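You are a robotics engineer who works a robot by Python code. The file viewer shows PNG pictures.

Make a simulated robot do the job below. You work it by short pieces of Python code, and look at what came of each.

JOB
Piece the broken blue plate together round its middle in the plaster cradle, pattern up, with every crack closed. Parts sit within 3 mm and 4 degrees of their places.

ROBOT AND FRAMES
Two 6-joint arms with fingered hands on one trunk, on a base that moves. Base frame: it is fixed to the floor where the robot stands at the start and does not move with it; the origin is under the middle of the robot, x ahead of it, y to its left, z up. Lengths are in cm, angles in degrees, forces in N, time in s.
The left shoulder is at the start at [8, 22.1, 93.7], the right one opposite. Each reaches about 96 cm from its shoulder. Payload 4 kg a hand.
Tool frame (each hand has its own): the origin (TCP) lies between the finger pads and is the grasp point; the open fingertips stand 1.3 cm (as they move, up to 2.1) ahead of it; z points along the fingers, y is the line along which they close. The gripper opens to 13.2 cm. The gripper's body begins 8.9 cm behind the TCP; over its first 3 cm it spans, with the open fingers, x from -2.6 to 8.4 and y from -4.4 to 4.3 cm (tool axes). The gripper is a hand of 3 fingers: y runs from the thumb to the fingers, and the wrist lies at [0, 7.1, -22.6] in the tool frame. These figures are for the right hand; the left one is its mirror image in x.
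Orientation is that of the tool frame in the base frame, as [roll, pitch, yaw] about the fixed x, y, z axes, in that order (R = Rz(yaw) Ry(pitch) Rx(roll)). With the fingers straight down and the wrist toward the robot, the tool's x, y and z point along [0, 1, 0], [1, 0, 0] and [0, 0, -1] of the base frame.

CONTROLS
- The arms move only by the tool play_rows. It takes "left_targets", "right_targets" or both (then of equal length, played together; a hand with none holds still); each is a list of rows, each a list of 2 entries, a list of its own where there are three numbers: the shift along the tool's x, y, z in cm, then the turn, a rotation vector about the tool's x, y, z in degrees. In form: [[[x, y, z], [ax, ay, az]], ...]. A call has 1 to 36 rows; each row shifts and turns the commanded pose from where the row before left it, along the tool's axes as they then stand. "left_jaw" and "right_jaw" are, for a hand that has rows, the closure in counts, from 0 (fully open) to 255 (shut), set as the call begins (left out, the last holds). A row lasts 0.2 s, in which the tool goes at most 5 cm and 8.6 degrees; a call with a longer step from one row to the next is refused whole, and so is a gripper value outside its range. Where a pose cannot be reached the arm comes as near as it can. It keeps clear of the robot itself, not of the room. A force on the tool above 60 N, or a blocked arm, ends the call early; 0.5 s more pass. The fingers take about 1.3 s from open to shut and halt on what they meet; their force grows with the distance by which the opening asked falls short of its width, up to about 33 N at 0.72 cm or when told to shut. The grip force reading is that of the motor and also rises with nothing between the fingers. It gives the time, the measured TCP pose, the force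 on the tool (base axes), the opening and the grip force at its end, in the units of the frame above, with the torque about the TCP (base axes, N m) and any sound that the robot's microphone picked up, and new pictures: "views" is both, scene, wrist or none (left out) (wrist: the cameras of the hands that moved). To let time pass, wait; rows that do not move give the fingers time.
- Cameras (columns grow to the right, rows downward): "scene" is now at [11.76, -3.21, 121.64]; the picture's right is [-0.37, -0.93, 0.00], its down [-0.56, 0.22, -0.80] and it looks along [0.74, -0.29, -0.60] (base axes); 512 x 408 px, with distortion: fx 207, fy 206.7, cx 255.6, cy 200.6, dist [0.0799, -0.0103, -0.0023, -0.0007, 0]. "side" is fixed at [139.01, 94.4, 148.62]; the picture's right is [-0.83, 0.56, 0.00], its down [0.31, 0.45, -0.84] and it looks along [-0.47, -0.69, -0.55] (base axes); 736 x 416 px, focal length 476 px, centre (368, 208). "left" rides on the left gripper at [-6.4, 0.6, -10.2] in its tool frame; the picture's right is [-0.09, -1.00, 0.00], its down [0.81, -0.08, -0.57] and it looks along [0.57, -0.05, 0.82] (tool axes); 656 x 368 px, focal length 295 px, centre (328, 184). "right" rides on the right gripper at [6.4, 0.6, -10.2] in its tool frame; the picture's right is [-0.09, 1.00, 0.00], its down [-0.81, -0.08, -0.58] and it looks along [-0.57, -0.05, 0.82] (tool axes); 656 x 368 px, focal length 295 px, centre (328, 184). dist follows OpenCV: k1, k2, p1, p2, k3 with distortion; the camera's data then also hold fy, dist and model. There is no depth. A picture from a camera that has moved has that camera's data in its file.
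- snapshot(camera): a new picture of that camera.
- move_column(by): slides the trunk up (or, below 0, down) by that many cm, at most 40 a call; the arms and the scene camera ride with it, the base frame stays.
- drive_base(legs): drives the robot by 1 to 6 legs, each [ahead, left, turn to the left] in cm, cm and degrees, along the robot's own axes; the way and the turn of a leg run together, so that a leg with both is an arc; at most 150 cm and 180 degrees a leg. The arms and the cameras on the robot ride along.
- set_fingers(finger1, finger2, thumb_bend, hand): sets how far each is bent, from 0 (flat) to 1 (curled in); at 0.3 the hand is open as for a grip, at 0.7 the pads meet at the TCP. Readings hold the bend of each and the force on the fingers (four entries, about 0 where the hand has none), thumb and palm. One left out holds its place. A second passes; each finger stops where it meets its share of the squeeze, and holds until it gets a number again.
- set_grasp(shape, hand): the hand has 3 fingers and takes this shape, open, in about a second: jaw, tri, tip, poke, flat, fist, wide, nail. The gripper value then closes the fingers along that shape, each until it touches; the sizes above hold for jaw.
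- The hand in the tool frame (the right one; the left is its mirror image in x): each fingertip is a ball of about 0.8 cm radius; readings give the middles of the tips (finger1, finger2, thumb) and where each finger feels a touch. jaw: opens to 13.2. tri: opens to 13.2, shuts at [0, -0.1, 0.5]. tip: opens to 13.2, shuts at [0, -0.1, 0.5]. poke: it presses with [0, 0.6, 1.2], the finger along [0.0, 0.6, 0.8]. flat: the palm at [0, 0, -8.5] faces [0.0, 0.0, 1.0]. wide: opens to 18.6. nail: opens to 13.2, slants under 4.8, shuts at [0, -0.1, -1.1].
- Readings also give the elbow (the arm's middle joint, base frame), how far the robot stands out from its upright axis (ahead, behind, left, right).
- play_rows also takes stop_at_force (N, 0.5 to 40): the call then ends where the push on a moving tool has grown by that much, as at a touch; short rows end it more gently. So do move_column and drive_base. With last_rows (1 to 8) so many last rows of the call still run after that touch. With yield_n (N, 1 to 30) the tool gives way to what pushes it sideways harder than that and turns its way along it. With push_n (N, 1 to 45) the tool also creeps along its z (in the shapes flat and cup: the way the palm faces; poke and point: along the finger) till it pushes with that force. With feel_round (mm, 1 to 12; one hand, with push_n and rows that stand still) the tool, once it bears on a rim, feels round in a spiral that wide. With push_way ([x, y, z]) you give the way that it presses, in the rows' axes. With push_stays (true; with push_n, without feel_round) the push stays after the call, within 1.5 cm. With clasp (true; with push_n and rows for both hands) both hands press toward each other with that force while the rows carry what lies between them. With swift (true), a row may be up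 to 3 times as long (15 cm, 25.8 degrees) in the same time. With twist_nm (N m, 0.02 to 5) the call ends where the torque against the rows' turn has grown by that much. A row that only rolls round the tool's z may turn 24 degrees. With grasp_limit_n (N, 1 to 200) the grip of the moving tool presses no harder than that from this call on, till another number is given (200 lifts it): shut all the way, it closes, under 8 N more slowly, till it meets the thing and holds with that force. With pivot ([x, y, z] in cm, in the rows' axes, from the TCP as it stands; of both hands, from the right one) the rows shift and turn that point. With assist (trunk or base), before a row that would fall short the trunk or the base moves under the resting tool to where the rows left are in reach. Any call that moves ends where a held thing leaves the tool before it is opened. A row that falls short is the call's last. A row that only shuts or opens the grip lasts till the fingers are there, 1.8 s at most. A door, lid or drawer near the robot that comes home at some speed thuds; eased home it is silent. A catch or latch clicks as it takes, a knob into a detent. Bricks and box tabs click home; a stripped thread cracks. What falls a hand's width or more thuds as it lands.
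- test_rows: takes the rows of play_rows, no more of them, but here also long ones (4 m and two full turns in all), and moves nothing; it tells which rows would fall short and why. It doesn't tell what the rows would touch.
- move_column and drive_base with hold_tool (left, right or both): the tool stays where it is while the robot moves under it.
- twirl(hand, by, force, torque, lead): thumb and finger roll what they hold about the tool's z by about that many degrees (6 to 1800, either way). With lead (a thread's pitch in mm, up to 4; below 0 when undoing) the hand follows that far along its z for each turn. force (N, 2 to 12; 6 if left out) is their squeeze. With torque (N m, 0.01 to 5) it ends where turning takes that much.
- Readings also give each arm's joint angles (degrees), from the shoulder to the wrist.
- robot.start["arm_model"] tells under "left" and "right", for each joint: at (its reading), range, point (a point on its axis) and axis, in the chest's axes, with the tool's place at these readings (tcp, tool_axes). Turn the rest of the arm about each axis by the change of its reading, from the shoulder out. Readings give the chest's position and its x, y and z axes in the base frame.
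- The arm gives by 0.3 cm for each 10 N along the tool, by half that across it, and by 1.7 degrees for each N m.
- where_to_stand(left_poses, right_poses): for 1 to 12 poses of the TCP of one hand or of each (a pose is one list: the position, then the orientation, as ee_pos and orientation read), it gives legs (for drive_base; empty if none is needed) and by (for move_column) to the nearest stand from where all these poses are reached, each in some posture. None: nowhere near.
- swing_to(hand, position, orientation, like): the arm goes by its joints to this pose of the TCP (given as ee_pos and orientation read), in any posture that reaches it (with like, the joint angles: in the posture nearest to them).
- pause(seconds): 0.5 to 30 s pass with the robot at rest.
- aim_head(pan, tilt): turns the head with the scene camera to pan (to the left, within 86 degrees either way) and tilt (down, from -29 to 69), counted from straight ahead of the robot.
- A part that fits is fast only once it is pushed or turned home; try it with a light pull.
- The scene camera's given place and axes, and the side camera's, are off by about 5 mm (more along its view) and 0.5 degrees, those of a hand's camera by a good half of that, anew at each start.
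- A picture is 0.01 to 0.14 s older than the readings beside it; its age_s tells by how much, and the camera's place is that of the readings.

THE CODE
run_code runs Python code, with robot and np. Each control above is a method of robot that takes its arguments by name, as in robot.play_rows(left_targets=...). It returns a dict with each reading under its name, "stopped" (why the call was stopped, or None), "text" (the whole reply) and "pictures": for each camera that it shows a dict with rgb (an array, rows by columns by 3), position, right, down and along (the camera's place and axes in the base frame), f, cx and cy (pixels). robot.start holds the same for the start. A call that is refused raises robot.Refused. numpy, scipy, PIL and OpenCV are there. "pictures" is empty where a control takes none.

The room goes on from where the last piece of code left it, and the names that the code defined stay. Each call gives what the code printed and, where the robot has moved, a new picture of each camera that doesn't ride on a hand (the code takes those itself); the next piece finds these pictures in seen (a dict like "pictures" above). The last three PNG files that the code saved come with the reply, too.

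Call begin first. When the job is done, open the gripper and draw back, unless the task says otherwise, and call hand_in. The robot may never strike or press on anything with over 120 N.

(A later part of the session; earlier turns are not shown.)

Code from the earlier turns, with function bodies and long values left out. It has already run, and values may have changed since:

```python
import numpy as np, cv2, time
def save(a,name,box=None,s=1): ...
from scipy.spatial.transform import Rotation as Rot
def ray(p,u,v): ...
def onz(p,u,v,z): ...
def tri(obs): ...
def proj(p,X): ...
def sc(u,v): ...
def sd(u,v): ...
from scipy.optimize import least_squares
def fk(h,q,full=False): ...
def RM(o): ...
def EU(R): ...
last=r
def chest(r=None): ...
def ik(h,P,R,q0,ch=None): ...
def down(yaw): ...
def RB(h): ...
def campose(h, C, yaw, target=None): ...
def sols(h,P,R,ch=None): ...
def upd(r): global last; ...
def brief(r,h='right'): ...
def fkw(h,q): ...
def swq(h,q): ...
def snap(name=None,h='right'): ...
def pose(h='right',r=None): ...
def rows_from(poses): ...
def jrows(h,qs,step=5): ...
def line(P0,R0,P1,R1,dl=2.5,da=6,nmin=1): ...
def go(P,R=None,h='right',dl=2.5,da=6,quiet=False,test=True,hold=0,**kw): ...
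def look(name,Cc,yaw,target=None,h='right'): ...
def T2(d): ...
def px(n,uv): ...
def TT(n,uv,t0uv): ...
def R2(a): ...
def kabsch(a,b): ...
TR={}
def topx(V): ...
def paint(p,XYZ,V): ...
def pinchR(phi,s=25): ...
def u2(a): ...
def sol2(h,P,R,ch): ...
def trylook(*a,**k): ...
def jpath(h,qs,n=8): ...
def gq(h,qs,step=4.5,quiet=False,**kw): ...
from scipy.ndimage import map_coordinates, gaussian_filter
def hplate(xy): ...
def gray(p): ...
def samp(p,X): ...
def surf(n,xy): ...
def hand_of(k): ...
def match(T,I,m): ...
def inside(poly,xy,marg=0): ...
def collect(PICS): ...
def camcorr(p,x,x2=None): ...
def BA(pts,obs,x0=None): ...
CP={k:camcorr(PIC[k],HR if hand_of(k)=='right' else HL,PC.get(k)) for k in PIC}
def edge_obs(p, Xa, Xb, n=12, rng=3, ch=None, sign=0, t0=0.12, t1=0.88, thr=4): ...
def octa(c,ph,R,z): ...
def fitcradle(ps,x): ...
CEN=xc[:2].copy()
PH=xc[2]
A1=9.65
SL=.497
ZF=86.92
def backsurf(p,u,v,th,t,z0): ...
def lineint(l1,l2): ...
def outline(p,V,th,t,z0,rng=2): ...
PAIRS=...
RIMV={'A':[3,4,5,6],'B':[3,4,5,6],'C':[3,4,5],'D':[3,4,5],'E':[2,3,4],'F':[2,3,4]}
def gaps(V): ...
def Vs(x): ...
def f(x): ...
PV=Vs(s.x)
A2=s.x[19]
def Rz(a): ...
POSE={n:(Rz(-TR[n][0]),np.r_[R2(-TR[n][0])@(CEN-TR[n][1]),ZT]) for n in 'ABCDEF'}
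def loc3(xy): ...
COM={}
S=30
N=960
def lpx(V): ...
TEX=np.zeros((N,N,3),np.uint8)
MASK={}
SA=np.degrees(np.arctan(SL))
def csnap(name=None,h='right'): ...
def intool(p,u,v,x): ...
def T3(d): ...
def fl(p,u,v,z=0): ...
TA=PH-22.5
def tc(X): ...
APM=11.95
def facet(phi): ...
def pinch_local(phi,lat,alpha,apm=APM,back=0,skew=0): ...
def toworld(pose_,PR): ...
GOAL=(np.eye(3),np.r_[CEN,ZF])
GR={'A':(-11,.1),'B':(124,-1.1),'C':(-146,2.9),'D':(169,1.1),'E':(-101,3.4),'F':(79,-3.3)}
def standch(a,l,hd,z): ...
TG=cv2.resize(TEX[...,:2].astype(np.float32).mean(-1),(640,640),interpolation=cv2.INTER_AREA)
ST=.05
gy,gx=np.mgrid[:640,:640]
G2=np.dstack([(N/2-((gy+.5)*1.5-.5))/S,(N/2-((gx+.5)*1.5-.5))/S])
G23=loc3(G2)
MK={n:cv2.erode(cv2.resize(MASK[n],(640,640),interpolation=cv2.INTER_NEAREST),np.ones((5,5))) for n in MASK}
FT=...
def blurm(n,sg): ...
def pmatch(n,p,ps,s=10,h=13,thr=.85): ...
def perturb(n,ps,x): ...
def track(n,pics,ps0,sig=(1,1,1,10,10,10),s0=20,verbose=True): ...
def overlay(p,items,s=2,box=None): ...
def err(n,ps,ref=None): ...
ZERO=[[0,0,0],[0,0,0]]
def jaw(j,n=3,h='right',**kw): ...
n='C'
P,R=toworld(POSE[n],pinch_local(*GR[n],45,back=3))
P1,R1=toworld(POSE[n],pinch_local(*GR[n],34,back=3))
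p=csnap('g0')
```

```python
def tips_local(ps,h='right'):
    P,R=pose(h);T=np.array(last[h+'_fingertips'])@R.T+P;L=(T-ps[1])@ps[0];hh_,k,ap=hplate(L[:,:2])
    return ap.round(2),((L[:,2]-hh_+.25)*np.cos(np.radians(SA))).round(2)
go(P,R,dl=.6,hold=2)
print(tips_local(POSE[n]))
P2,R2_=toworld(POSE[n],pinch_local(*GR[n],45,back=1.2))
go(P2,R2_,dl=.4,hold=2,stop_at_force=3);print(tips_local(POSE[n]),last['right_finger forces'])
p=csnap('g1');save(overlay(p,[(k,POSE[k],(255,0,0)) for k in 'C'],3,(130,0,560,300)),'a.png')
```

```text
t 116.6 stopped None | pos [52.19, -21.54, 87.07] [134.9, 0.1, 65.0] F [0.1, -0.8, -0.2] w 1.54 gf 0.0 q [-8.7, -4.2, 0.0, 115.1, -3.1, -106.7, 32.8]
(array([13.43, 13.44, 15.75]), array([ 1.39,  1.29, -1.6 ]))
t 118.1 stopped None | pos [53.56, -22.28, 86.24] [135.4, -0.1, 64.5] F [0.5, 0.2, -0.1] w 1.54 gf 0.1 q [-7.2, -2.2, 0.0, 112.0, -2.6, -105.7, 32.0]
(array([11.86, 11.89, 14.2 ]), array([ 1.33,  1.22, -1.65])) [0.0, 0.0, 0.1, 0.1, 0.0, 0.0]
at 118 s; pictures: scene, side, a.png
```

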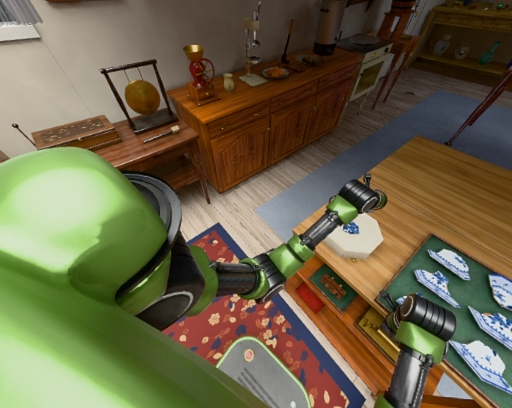

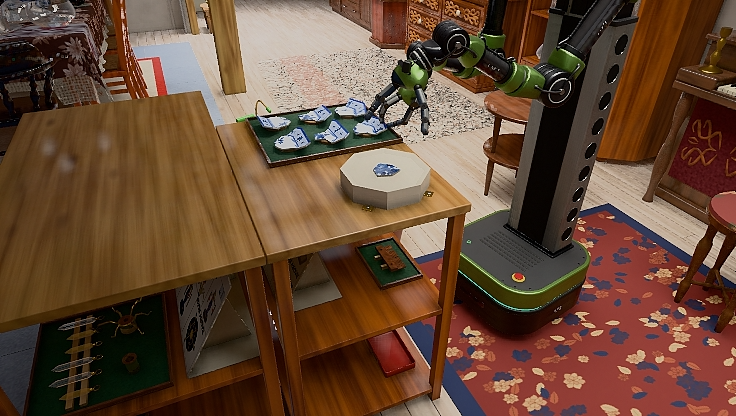

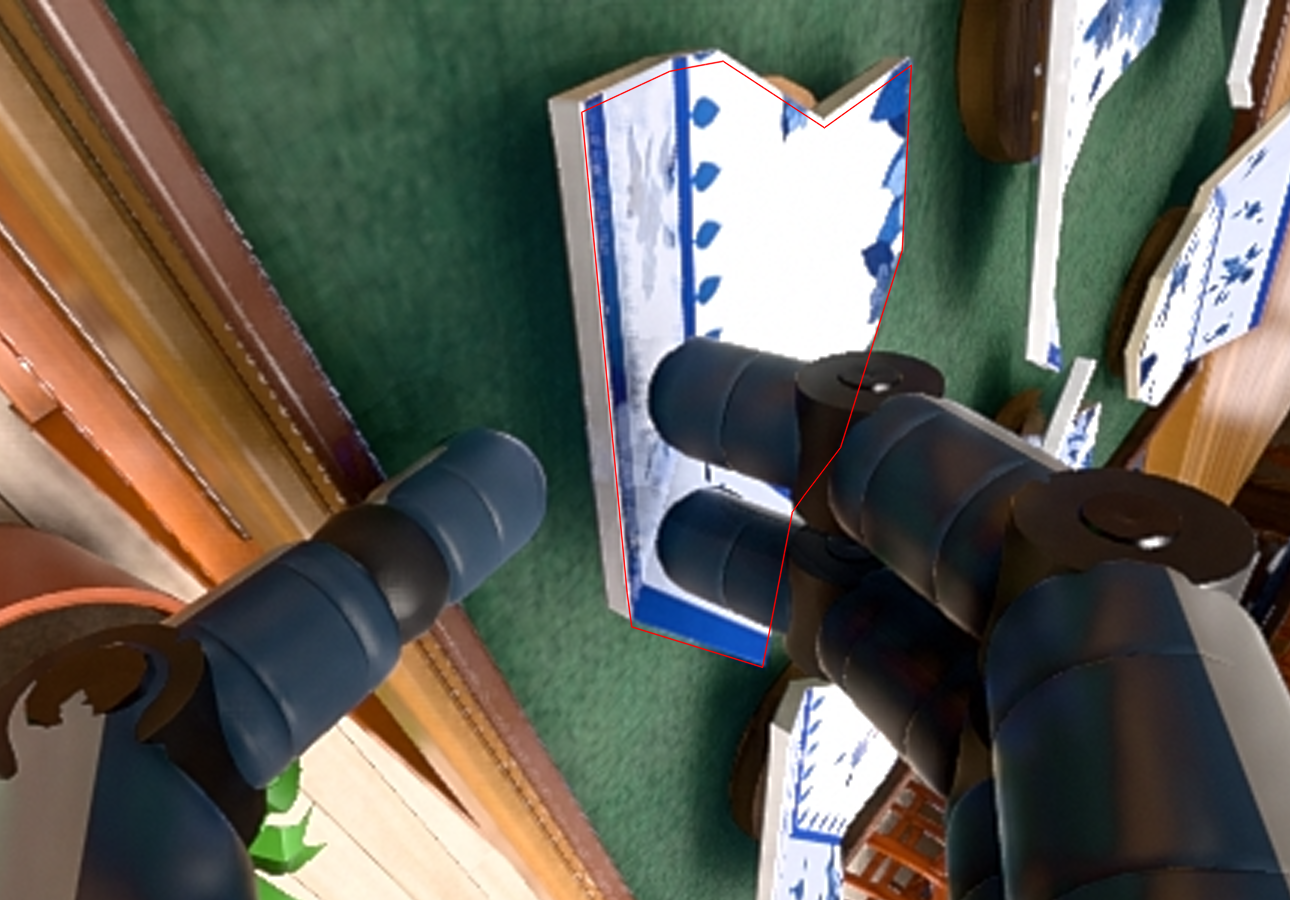

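```python
P2,R2_=toworld(POSE[n],pinch_local(*GR[n],45,back=0))
go(P2+[0,0,.08],R2_,dl=.3,hold=2,stop_at_force=3);print(tips_local(POSE[n]),last['right_finger forces'])
p=csnap('g2');a=overlay(p,[(k,POSE[k],(255,0,0)) for k in 'C'],3,(180,0,480,300))
if not last['stopped']:
    jaw(255,n=6,grasp_limit_n=7);print(tips_local(POSE[n]));print(last['text'])
p=csnap('g3');save(np.hstack([a,overlay(p,[(k,POSE[k],(255,0,0)) for k in 'C'],3,(180,0,480,300))]),'a.png')
```

```text
t 119.5 stopped None | pos [54.45, -22.62, 86.0] [135.1, 0.2, 64.8] F [0.3, 0.2, -0.7] w 1.54 gf 0.1 q [-6.5, -1.2, 0.0, 110.2, -2.9, -104.7, 30.7]
(array([10.92, 10.94, 13.25]), array([ 1.54,  1.44, -1.45])) [0.0, 0.0, 0.0, 0.0, 0.1, 0.0]
jaw 255 0.27 7.1 [[1.16, 0.77, 0.47], [-1.17, 0.85, 0.51], [0.02, -1.11, 0.42]] [3.3, 3.3, 0.1, 0.0, 6.7, 0.0] [0.4, -0.2, 0.7] None
(array([11.44, 11.35, 12.8 ]), array([ 0.88,  0.95, -0.89]))
t: 121.7
left_ee_pos: [72.75, 8.37, 101.83]
left_orientation: [-174.9, 37.3, -143.7]
left_contact_force: [-0.3, 0.1, 1.1]
left_mean force: [0.07, -0.1, -0.12]
left_moment: [0.02, -0.01, 0.02]
left_grip_width: 13.2
left_grip_force: 0.0
left_shape: jaw
left_bend: [0.3, 0.3, 0.3]
left_finger forces: [0.0, 0.0, 0.1, 0.0, 0.0, 0.1]
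left_fingertips: [[-1.18, 7.33, 0.52], [1.24, 7.35, 0.53], [-0.05, -7.47, 0.42]]
left_joint angles: [-16.4, 25.2, 0.0, 96.3, 5.5, -65.7, 127.1]
left_elbow: [26.64, 16.46, 104.18]
right_ee_pos: [54.47, -22.63, 86.02]
right_orientation: [134.9, 0.1, 65.0]
right_contact_force: [0.4, -0.2, 0.7]
right_mean force: [0.14, -0.27, 0.14]
right_moment: [-0.03, -0.05, 0.01]
right_grip_width: 0.27
right_grip_force: 7.1
right_shape: jaw
right_bend: [0.7, 0.7, 0.68]
right_finger forces: [3.3, 3.3, 0.1, 0.0, 6.7, 0.0]
right_fingertips: [[1.16, 0.77, 0.47], [-1.17, 0.85, 0.51], [0.02, -1.11, 0.42]]
right_touch: [[1.15, 0.21, 0.68], [-1.1, 0.17, 0.72], [0.08, -0.5, 0.15]]
right_joint angles: [-6.5, -1.2, 0.0, 110.2, -2.9, -104.6, 30.7]
right_elbow: [10.73, -21.69, 99.3]
right joints allow a turn about the tool's z of: [120.0, -210.0]
trunk travel left (down, up): [-61.9, 22.1]
robot x, y, heading: [-0.36, -0.26, 0.2]
stands out: [78.6, 29.0, 30.9, 30.1]
chest position: [0.34, -0.01, 137.08]
chest axes: [[1.0, 0.0, -0.0025], [0.0, 1.0, 0.0003], [0.0025, -0.0003, 1.0]]
head pan, tilt: [40.1, 50.1]
at 122 s; pictures: scene, side, a.png
```

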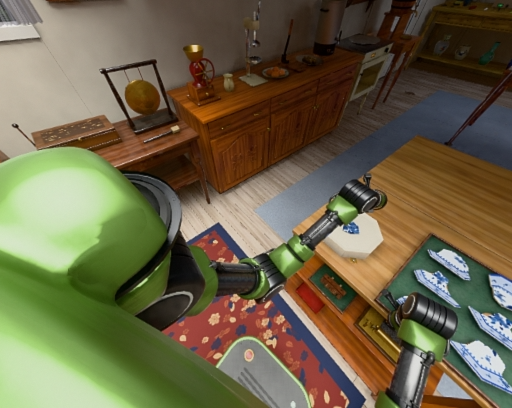

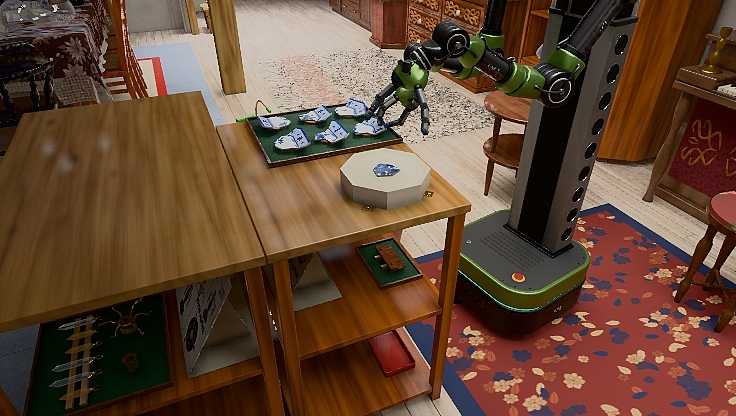

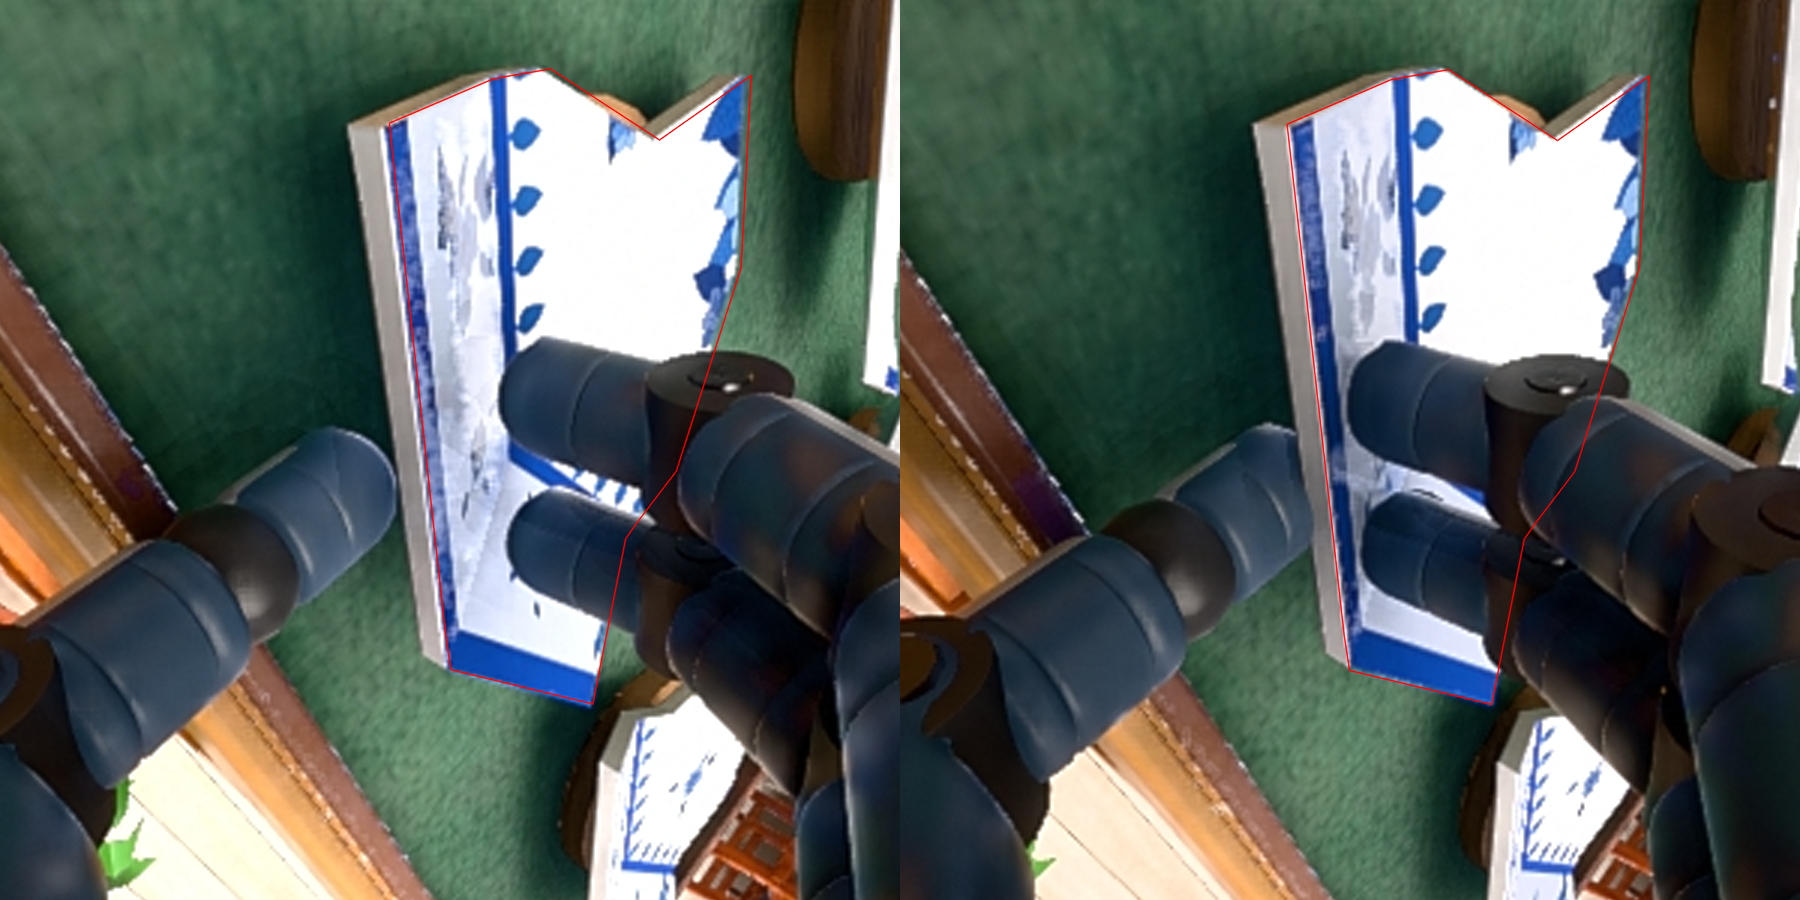

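```python
def held(n,pics=None,ps=None,**k):
    pics=pics or [csnap()];ps=track(n,pics,ps,**k);return ps
Pa,Ra=toworld(POSE[n],pinch_local(*GR[n],36))
go(Pa+[0,0,.9],Ra,dl=.3,da=2,hold=2,grasp_limit_n=10);print(last['right_finger forces'],last.get('right_touch'))
p=csnap();ps=track(n,[p],perturb(n,POSE[n],np.array([0,0,.5,0,0,0])));print(err(n,ps,POSE[n]));a=overlay(p,[(n,ps,(255,0,0))],3,(180,0,480,300))
Pa,Ra=toworld(POSE[n],pinch_local(*GR[n],25))
go(Pa+[0,0,2.0],Ra,dl=.3,da=2,hold=2,grasp_limit_n=16);print(last['right_finger forces'],last.get('right_touch'),last['right_fingertips'])
p=csnap();ps=track(n,[p],perturb(n,ps,np.array([0,0,1.1,0,0,0])));print(err(n,ps,POSE[n]))
save(np.hstack([a,overlay(p,[(n,ps,(255,0,0))],3,(180,0,480,300))]),'a.png')
```

```text
t 123.3 stopped None | pos [54.68, -22.76, 86.75] [125.8, -0.3, 64.9] F [0.0, 0.3, -1.0] w 0.18 gf 9.9 q [-9.0, -5.7, 0.0, 112.7, -7.7, -94.8, 32.6]
[4.0, 4.0, 0.0, 0.1, 8.3, 0.1] [[1.2, 0.09, 0.57], [-1.26, 0.09, 0.58], [0.02, -0.45, 0.3]]
 track C pts [10] med px 0.05 dx [ 0.06 -0.01 -0.01  2.72  4.67  0.04]
(array([0.04, 0.05, 0.49]), array([-2.66,  4.71,  0.04]))
t 125.0 stopped None | pos [54.45, -22.66, 87.73] [115.1, 0.1, 65.0] F [0.3, -0.4, -0.6] w 0.29 gf 15.6 q [-12.7, -10.3, 0.0, 113.7, -15.2, -83.5, 36.9]
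[7.6, 7.5, 0.0, 0.0, 16.0, 0.0] [[1.15, 0.21, 0.38], [-1.17, 0.22, 0.41], [-0.06, -0.35, 0.49]] [[1.19, 0.68, 0.51], [-1.15, 0.67, 0.51], [-0.13, -0.95, 0.21]]
C no match
(array([0.04, 0.05, 1.59]), array([-2.66,  4.71,  0.04]))
at 125 s; pictures: scene, side, a.png
```

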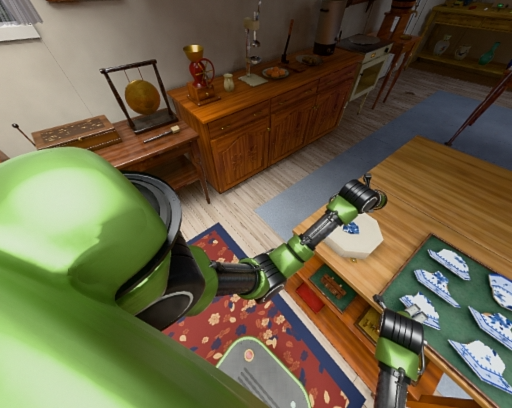

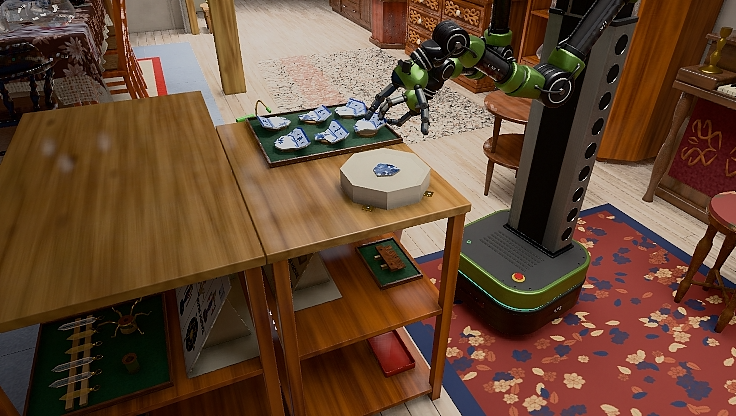

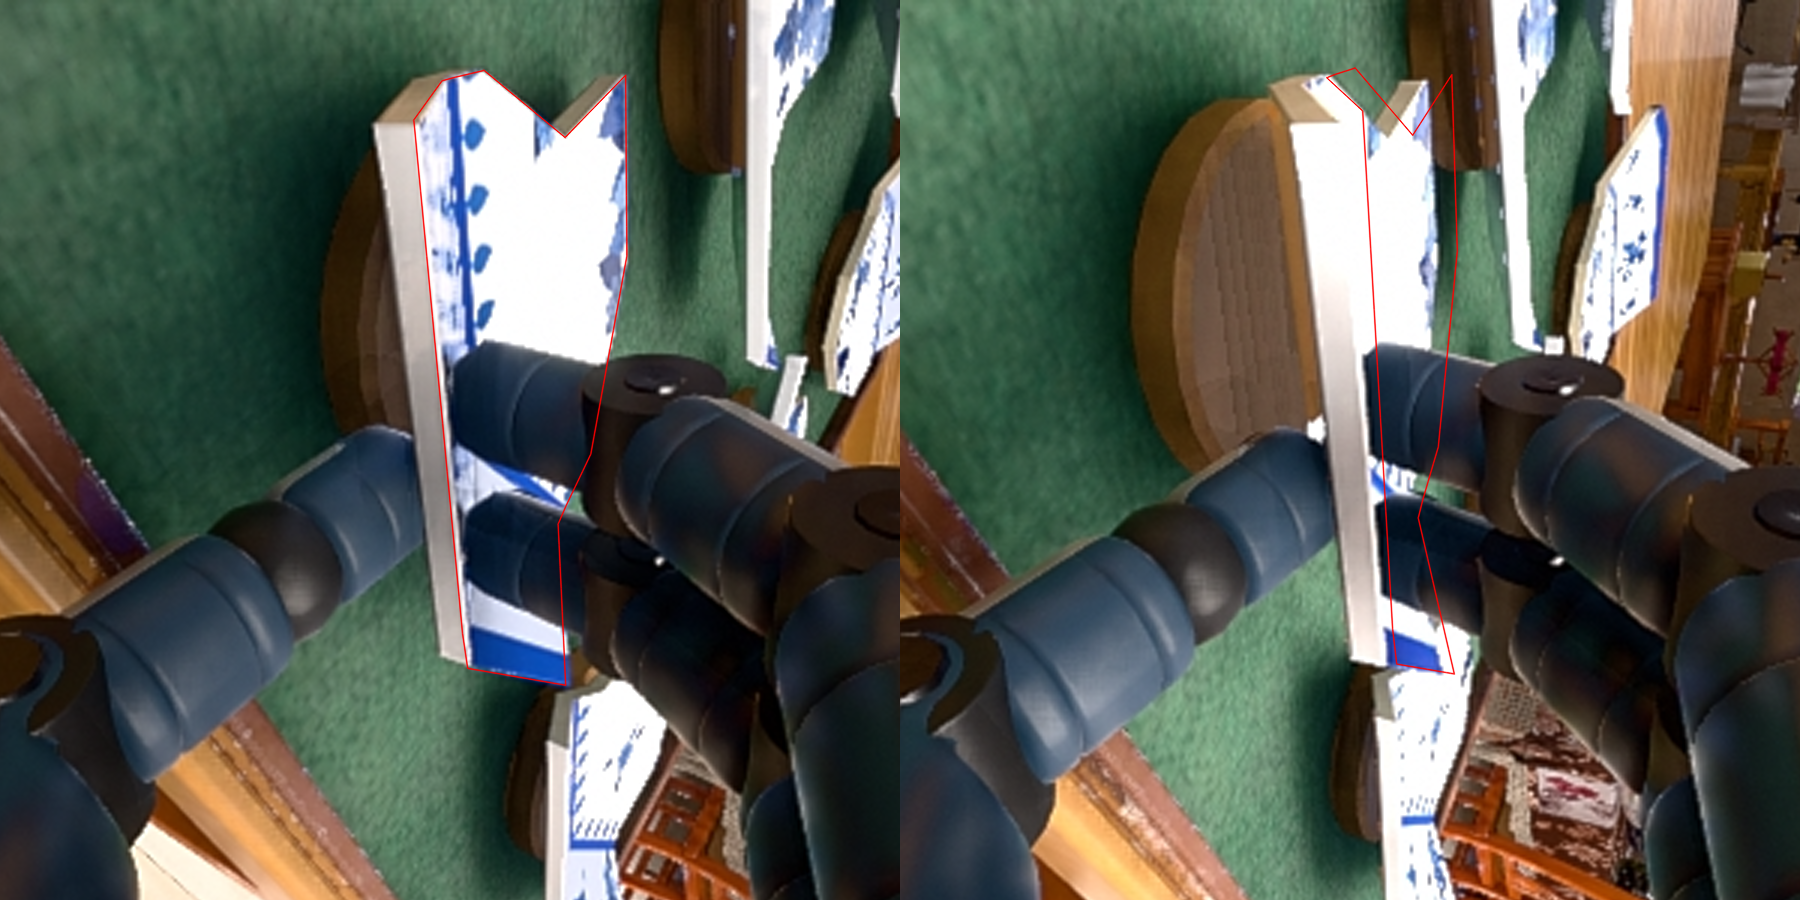

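```python
go(Pa+[0,0,3.5],Ra,dl=.5,hold=2);p1=csnap();upd(robot.pause(seconds=3));p2=csnap()
print(last['right_finger forces'],last.get('right_touch'),last['right_fingertips'],last['right_mean force'],last['right_moment'])
save(np.hstack([overlay(p1,[],3,(180,0,480,300)),overlay(p2,[],3,(180,0,480,300))]),'a.png')
def lcam(Cc,yaw,target=None,name=None):
    P_,R_=campose('left',np.array(Cc,float),yaw,target);go(P_,R_,'left',hold=2,quiet=True);return csnap(name,'left')
pl=lcam((68,-5,112),-170,(60,-22,88))
ps=track(n,[pl],perturb(n,POSE[n],np.array([0,0,3,3.5,7.5,0])));print(err(n,ps,POSE[n]))
save(overlay(pl,[(n,ps,(255,0,0))]),'b.png')
```

```text
t 126.4 stopped None | pos [54.38, -22.7, 89.2] [115.2, 0.1, 64.2] F [-0.6, 0.8, -0.2] w 0.26 gf 16.0 q [-13.0, -9.9, 0.0, 115.9, -15.3, -86.2, 36.9]
[7.7, 7.5, 0.0, 0.0, 16.0, 0.0] [[1.17, 0.08, 0.35], [-1.16, 0.17, 0.32], [-0.05, -0.45, 0.47]] [[1.19, 0.68, 0.51], [-1.15, 0.67, 0.51], [0.04, -1.03, 0.24]] [-0.04, -0.04, -1.15] [0.0, -0.02, -0.01]
 track C pts [37] med px 0.12 dx [-0.09  0.1   0.08 -0.11 -1.23 -0.57]
(array([-0.13, -0.03,  3.08]), array([-3.67,  6.12, -0.54]))
at 132 s; pictures: scene, side, a.png, b.png
```

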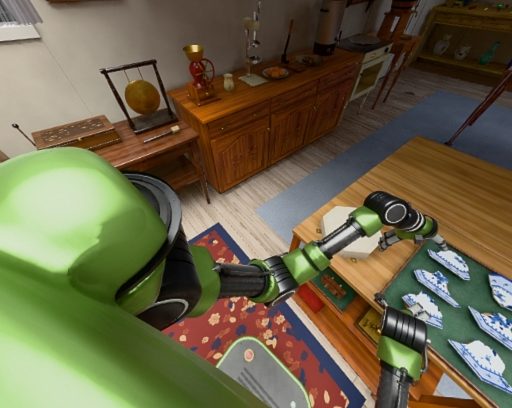

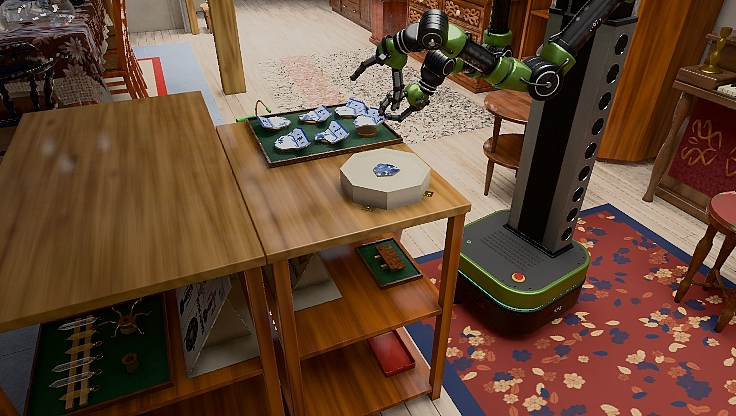

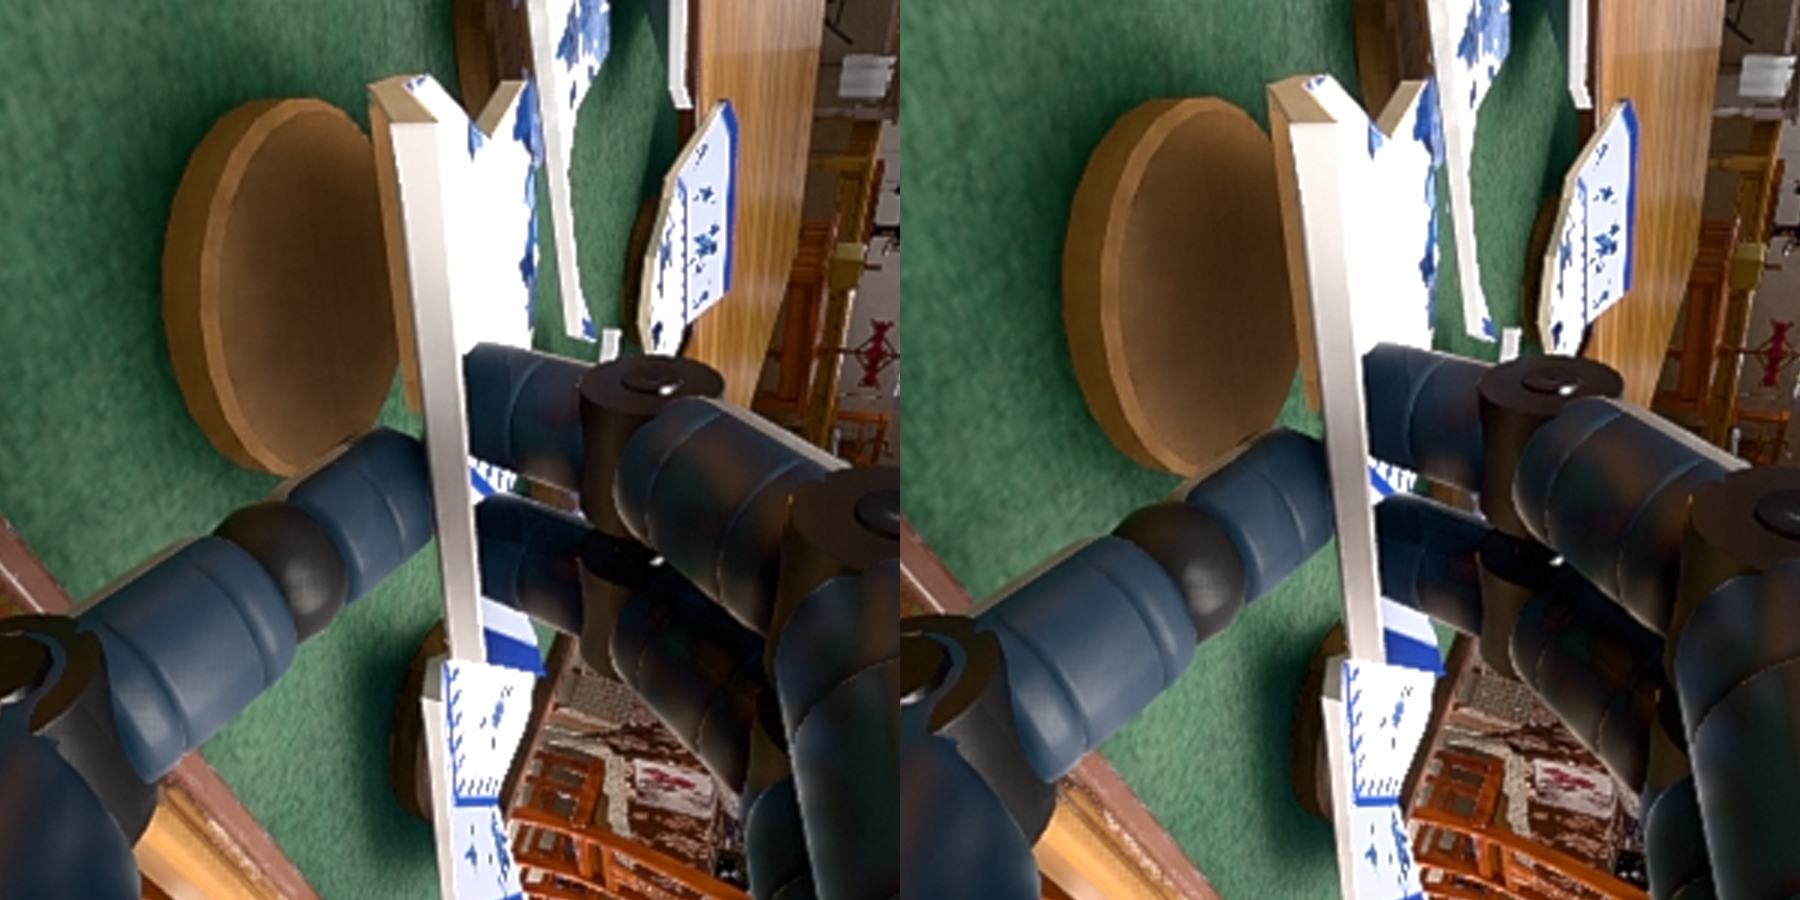

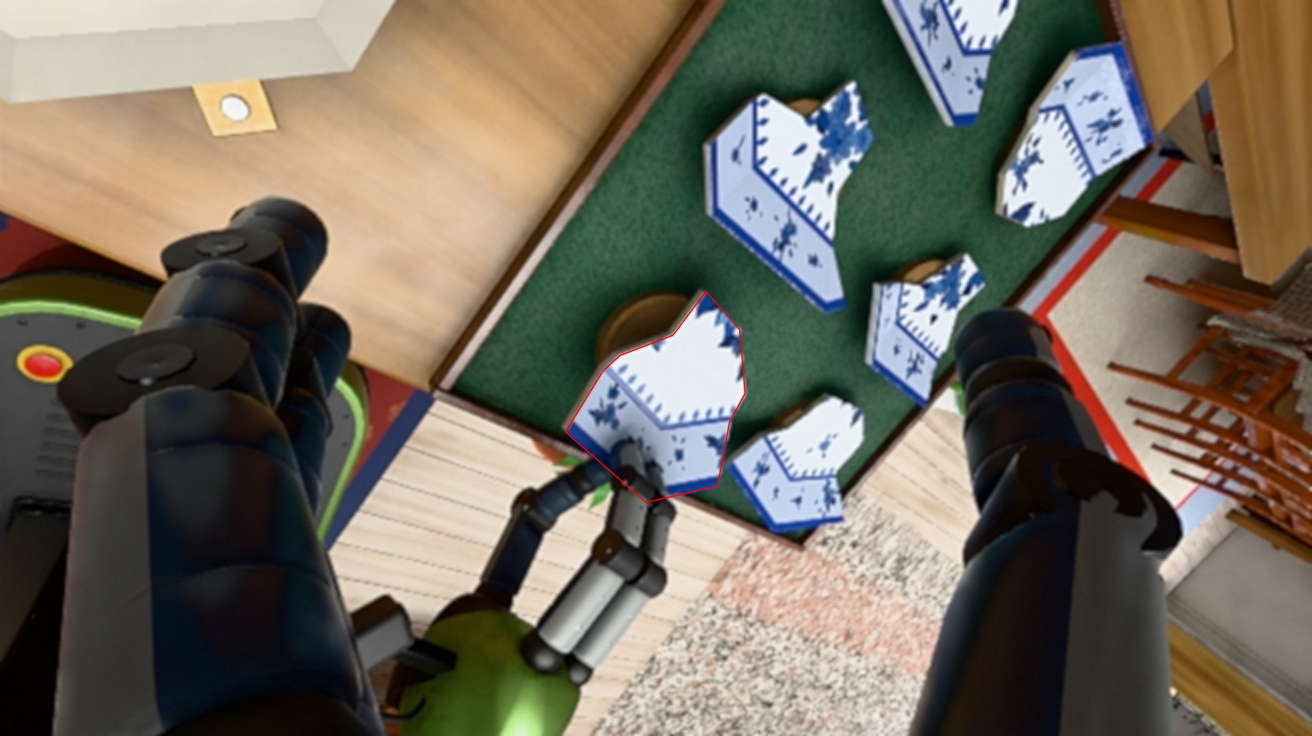

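```python
DIR={}
for m in 'ABCDEF':
    nn=[]
    for pr in PAIRS:
        for a,i in pr:
            if a==m: e=PV[m][(i+1)%len(PV[m])]-PV[m][i];e/=np.linalg.norm(e);nn.append([-e[1],e[0]])
    an=np.arange(-180,180,.5);v=np.array([(np.array(nn)@u2(a)).min() for a in an]);DIR[m]=an[v.argmax()];print(m,DIR[m],v.max().round(2))
def inhand(ps):
    P,R=pose();return R.T@ps[0],R.T@(ps[1]-P)
def nowpose(ih):
    P,R=pose();return R@ih[0],R@ih[1]+P
def handfor(ih,ps):
    R=ps[0]@ih[0].T;return ps[1]-R@ih[1],R
def goal(n,out=0,up=0,tip=0):
    d=np.r_[u2(DIR[n]),0];ps=(GOAL[0],GOAL[1]+GOAL[0]@d*out+[0,0,up])
    if tip:   # inner end down, about the inner edge
        ax=GOAL[0]@np.cross([0,0,1.],d);c_=ps[1]+GOAL[0]@d*3.3;dR=Rot.from_rotvec(-ax*np.radians(tip)).as_matrix();ps=(dR@ps[0],dR@(ps[1]-c_)+c_)
    return ps
def fixcam(p,refs,sig=(.12,.12,.12,.15,.15,.15),s0=12):
    x=np.zeros(6);sig=np.array(sig,float)
    for s_ in (s0,5):
        q=camcorr(p,np.zeros(6),x);ms=[(ps,*pmatch(m,q,ps,s_,h=18 if s_>12 else 13)) for m,ps in refs];ms=[m for m in ms if len(m[1])]
        def f(x):
            q=camcorr(p,np.zeros(6),x);return np.concatenate([((proj(q,L@ps[0].T+ps[1])-U)/.25).ravel() for ps,L,U in ms]+[x/sig])
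        for fs in (8,1): so=least_squares(f,x,loss='cauchy',f_scale=fs);x=so.x
    print(' cam',[len(m[1]) for m in ms],round(np.median(np.abs(so.fun[:-6]))*.25,2),x);return camcorr(p,np.zeros(6),x)
IH=inhand(ps)
pl=lcam((70,3,112),-160,(70.5,1,87));fixcam(pl,[('M',GOAL)])
Ph,Rh=handfor(IH,goal(n,1.0,2.5));print(Ph,EU(Rh))
go([pose()[0][0],pose()[0][1],92.5],pose()[1],dl=.8)
go([Ph[0],Ph[1],92.5],Rh,dl=1.2,da=3)
go(Ph,Rh,dl=.6,hold=2)
def measure(n,IH,refs=None,name='a.png',sig=(.5,.5,.5,3,3,3),box=(130,0,530,368)):
    pl=csnap(None,'left');q=fixcam(pl,refs or [('M',GOAL)]);ps=track(n,[q],nowpose(IH),sig=sig,s0=14);e=err(n,ps);print(' err to goal',*e)
    if name: save(overlay(q,[(n,ps,(255,0,0)),(n,GOAL,(0,200,0))],3,box),name)
    return ps
ps=measure(n,IH);print(last['right_finger forces'])
```

```text
A -6.0 0.19
B 117.5 0.17
C -128.5 0.11
D 178.5 0.15
E -73.0 0.12
F 41.5 0.13
 cam [41] 0.08 [ 0.04 -0.08  0.02 -0.04 -0.04 -0.23]
[63.84 -5.75 90.41] [108.08   0.5  124.41]
t 135.4 stopped None | pos [54.5, -22.64, 92.44] [115.2, 0.1, 64.2] F [0.0, 0.8, -1.0] w 0.17 gf 16.0 q [-13.1, -8.7, 0.0, 120.4, -15.3, -91.8, 35.5]
t 140.2 stopped None | pos [63.76, -5.74, 92.7] [108.0, 0.4, 124.6] F [0.5, -0.2, -1.6] w 0.17 gf 16.1 q [-8.0, 3.5, 0.0, 103.8, 13.7, -78.2, -26.0]
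t 141.4 stopped None | pos [63.65, -5.71, 90.31] [108.1, 0.8, 124.5] F [0.2, 0.4, -1.6] w 0.17 gf 16.5 q [-8.2, 2.9, 0.0, 100.7, 13.4, -74.4, -26.9]
 cam [41] 0.09 [ 0.05 -0.07  0.   -0.04 -0.04 -0.18]
 track C pts [31] med px 0.08 dx [ 0.15 -0.11 -0.17  0.25 -0.52 -0.27]
 err to goal [-0.66 -0.85  2.23] [-0.   -0.67 -0.18]
[7.6, 8.1, 0.0, 0.0, 16.4, 0.1]
at 141 s; pictures: scene, side, a.png
```

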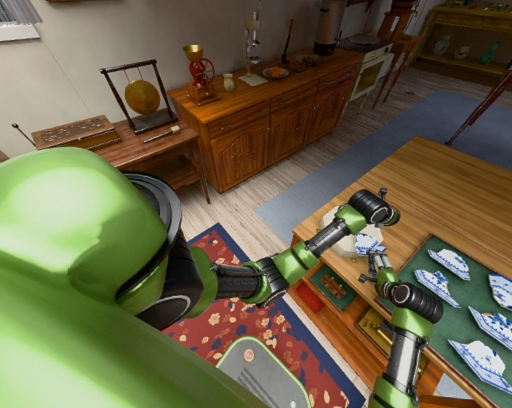

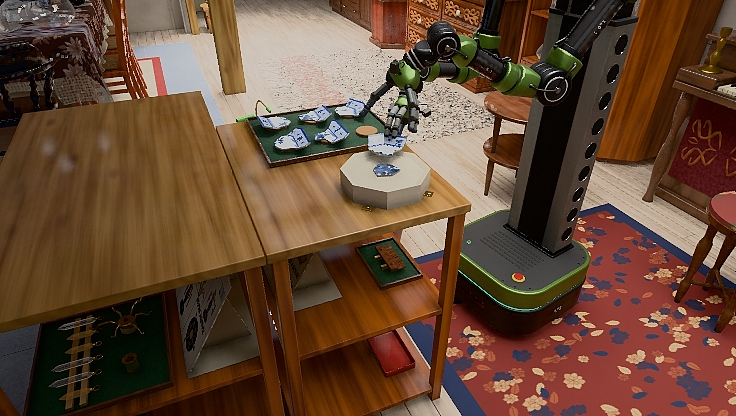

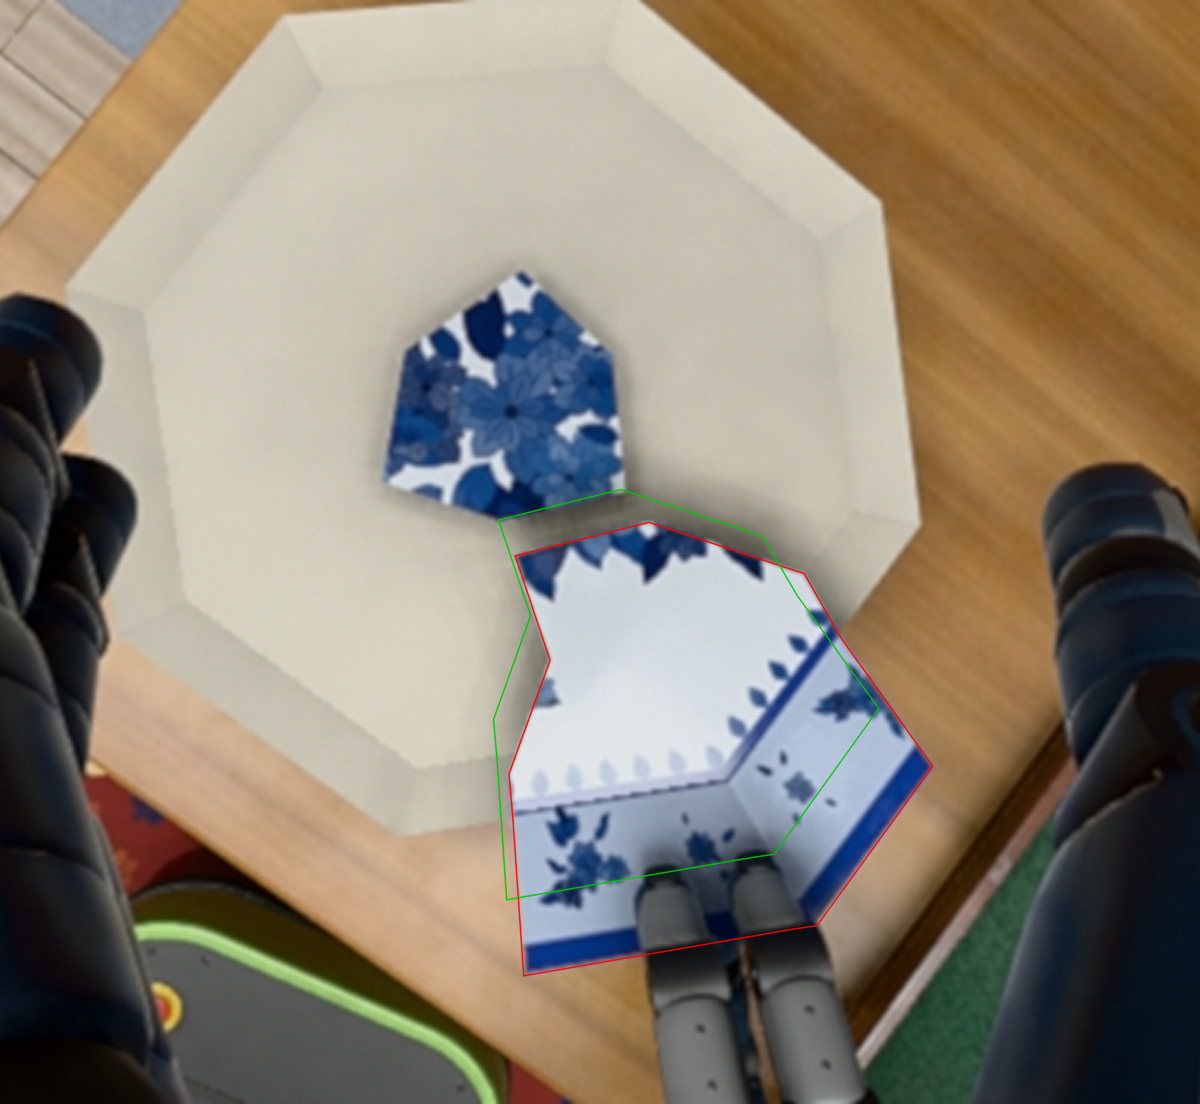

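```python
def step(n,ps,out,up,tip=0,dl=.25,saf=None,**k):
    ih=inhand(ps);Ph,Rh=handfor(ih,goal(n,out,up,tip));kw={'stop_at_force':saf} if saf else {}
    go(Ph,Rh,dl=dl,da=1,hold=3,quiet=True,**kw);print('step',out,up,'F',last.get('right_mean force'),last['right_contact_force'],'fing',last['right_finger forces'],last['stopped'])
    return measure(n,ih,**k)
ps=step(n,ps,.5,.7,dl=.4)
print(tips_local(ps))
ps=step(n,ps,.15,.22,saf=4)
```

```text
step 0.5 0.7 F [-0.09, -0.08, -1.04] [-0.4, 1.0, -1.0] fing [8.1, 7.8, 0.0, 0.0, 16.8, 0.0] None
 cam [41] 0.09 [ 0.05 -0.07  0.02 -0.04 -0.04 -0.18]
 track C pts [31] med px 0.08 dx [ 0.08  0.04  0.07  0.33 -0.39  0.03]
 err to goal [-0.32 -0.39  0.64] [ 0.34 -0.2   0.04]
(array([11.9 , 11.78, 12.52]), array([ 0.62,  0.71, -1.02]))
step 0.15 0.22 F [-0.08, 0.03, -1.16] [0.0, -0.1, -1.7] fing [8.0, 7.9, 0.1, 0.1, 16.8, 0.0] None
 cam [41] 0.09 [ 0.05 -0.06  0.02 -0.03 -0.04 -0.18]
 track C pts [31] med px 0.07 dx [-0.08  0.   -0.05 -0.01  0.06  0.  ]
 err to goal [-0.05 -0.09  0.28] [ 0.32 -0.13  0.05]
at 145 s; pictures: scene, side, a.png
```

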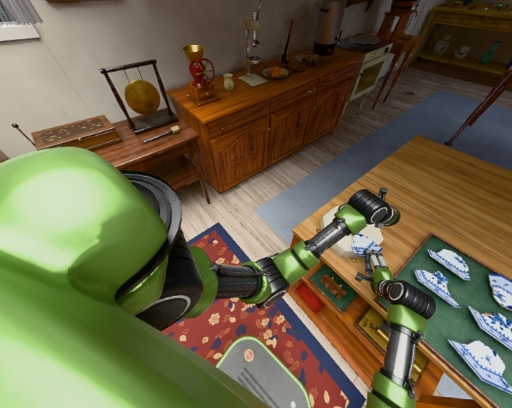

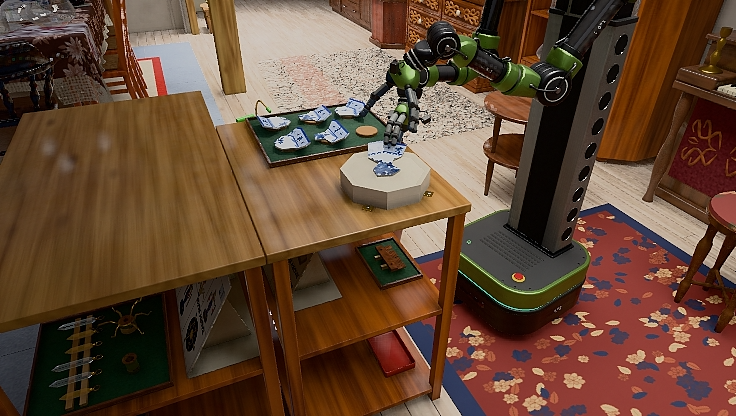

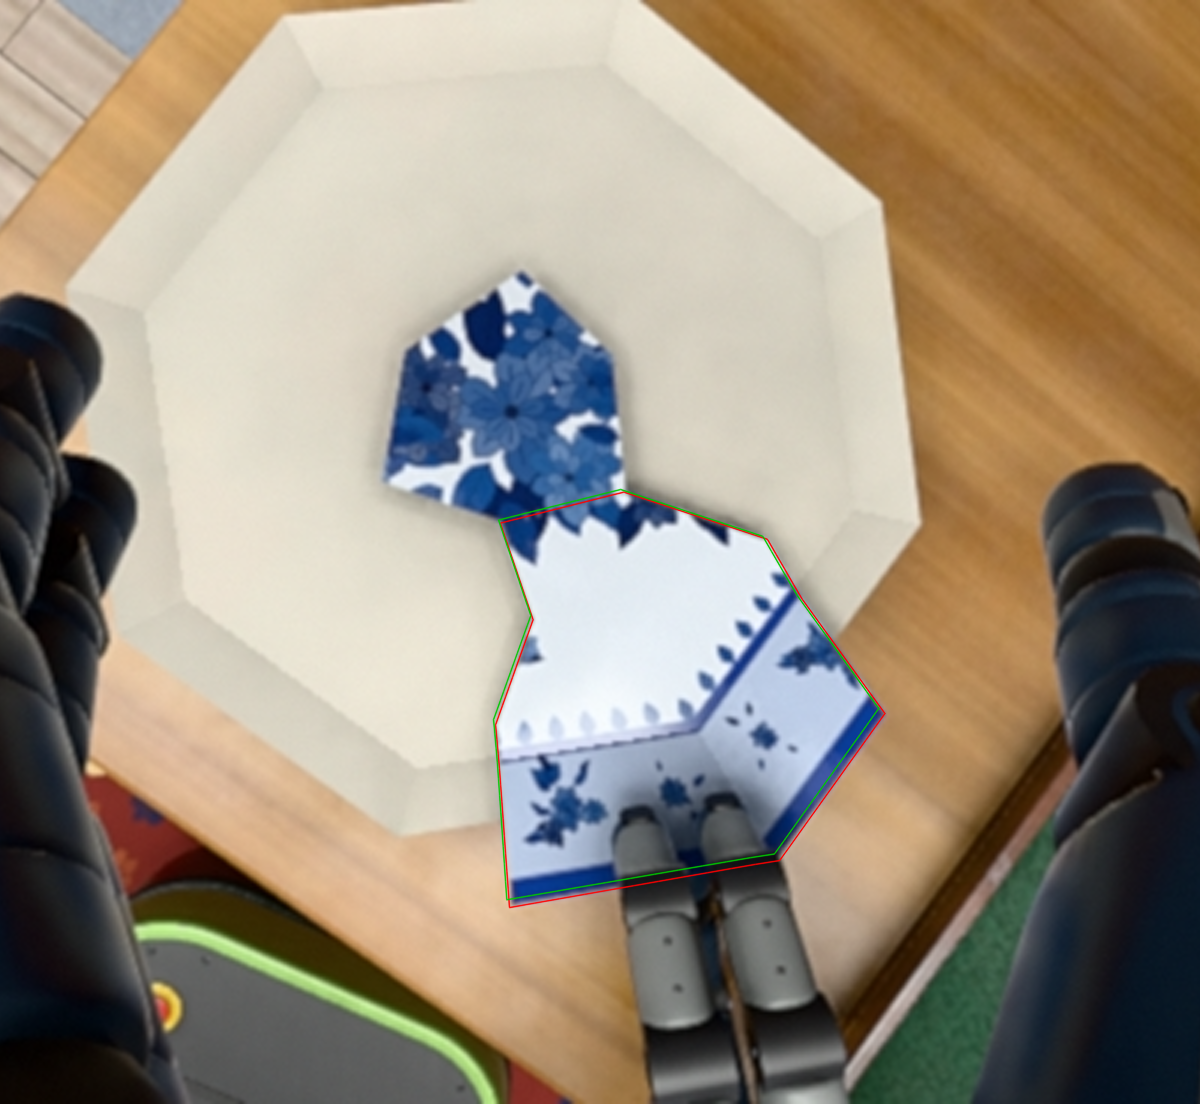

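```python
ps=step(n,ps,.04,.08,saf=4,name=None)
def nudge(d,saf=4):
    go(pose()[0]+d,pose()[1],dl=.2,hold=4,quiet=True,stop_at_force=saf,test=False);F=np.array(last.get('right_mean force',last['right_contact_force']));print('nudge',d,'F',F,last['right_finger forces'],last['stopped']);return F
for i in range(4):
    if last['right_mean force'][2]>.2: break
    ih=inhand(ps);nudge([0,0,-.07]);ps=measure(n,ih)
```

```text
step 0.04 0.08 F [-0.38, -0.15, 1.86] [-0.2, 0.8, 2.4] fing [9.4, 8.5, 0.1, 0.1, 15.3, 0.0] None
 cam [41] 0.09 [ 0.06 -0.07  0.01 -0.04 -0.04 -0.19]
 track C pts [31] med px 0.08 dx [-0.07 -0.02  0.11  0.85 -0.28 -0.15]
 err to goal [-0.03 -0.08  0.24] [ 0.47 -0.29 -0.2 ]
at 146 s; pictures: scene, side
```

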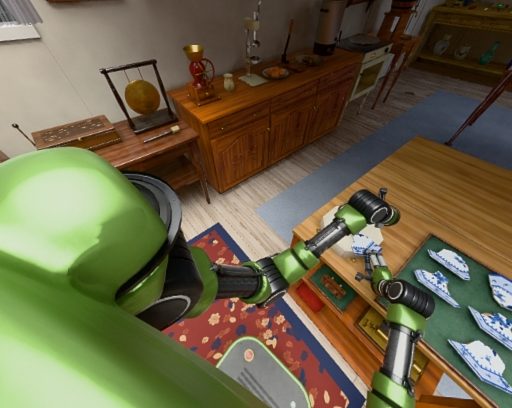

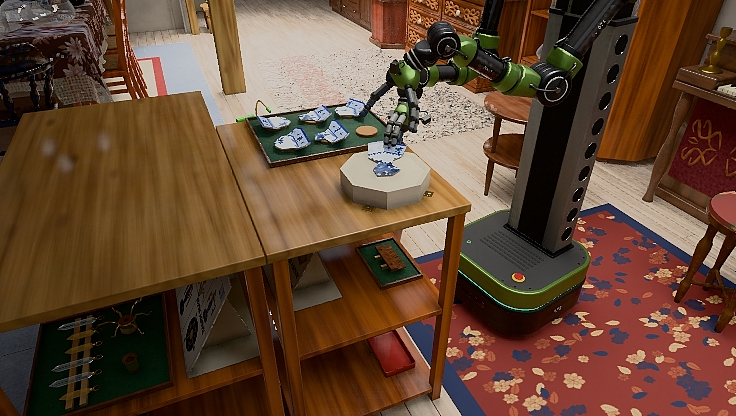

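```python
ih=inhand(ps);nudge(np.r_[-.09*u2(DIR[n]),0.0]);ps=measure(n,ih);print(last['right_moment'],last.get('right_touch'))
```

```text
nudge [0.06 0.07 0.  ] F [-0.22 -0.75  2.2 ] [9.1, 8.4, 0.0, 0.0, 15.8, 0.1] None
 cam [41] 0.09 [ 0.05 -0.07  0.02 -0.04 -0.04 -0.19]
 track C pts [31] med px 0.08 dx [-0.01  0.   -0.   -0.04  0.07  0.14]
 err to goal [-0.03 -0.07  0.25] [ 0.49 -0.3  -0.26]
[0.03, 0.04, 0.0] [[1.16, 0.11, 0.38], [-1.05, 0.09, 0.46], [-0.07, -0.4, 0.45]]
at 147 s; pictures: scene, side, a.png
```

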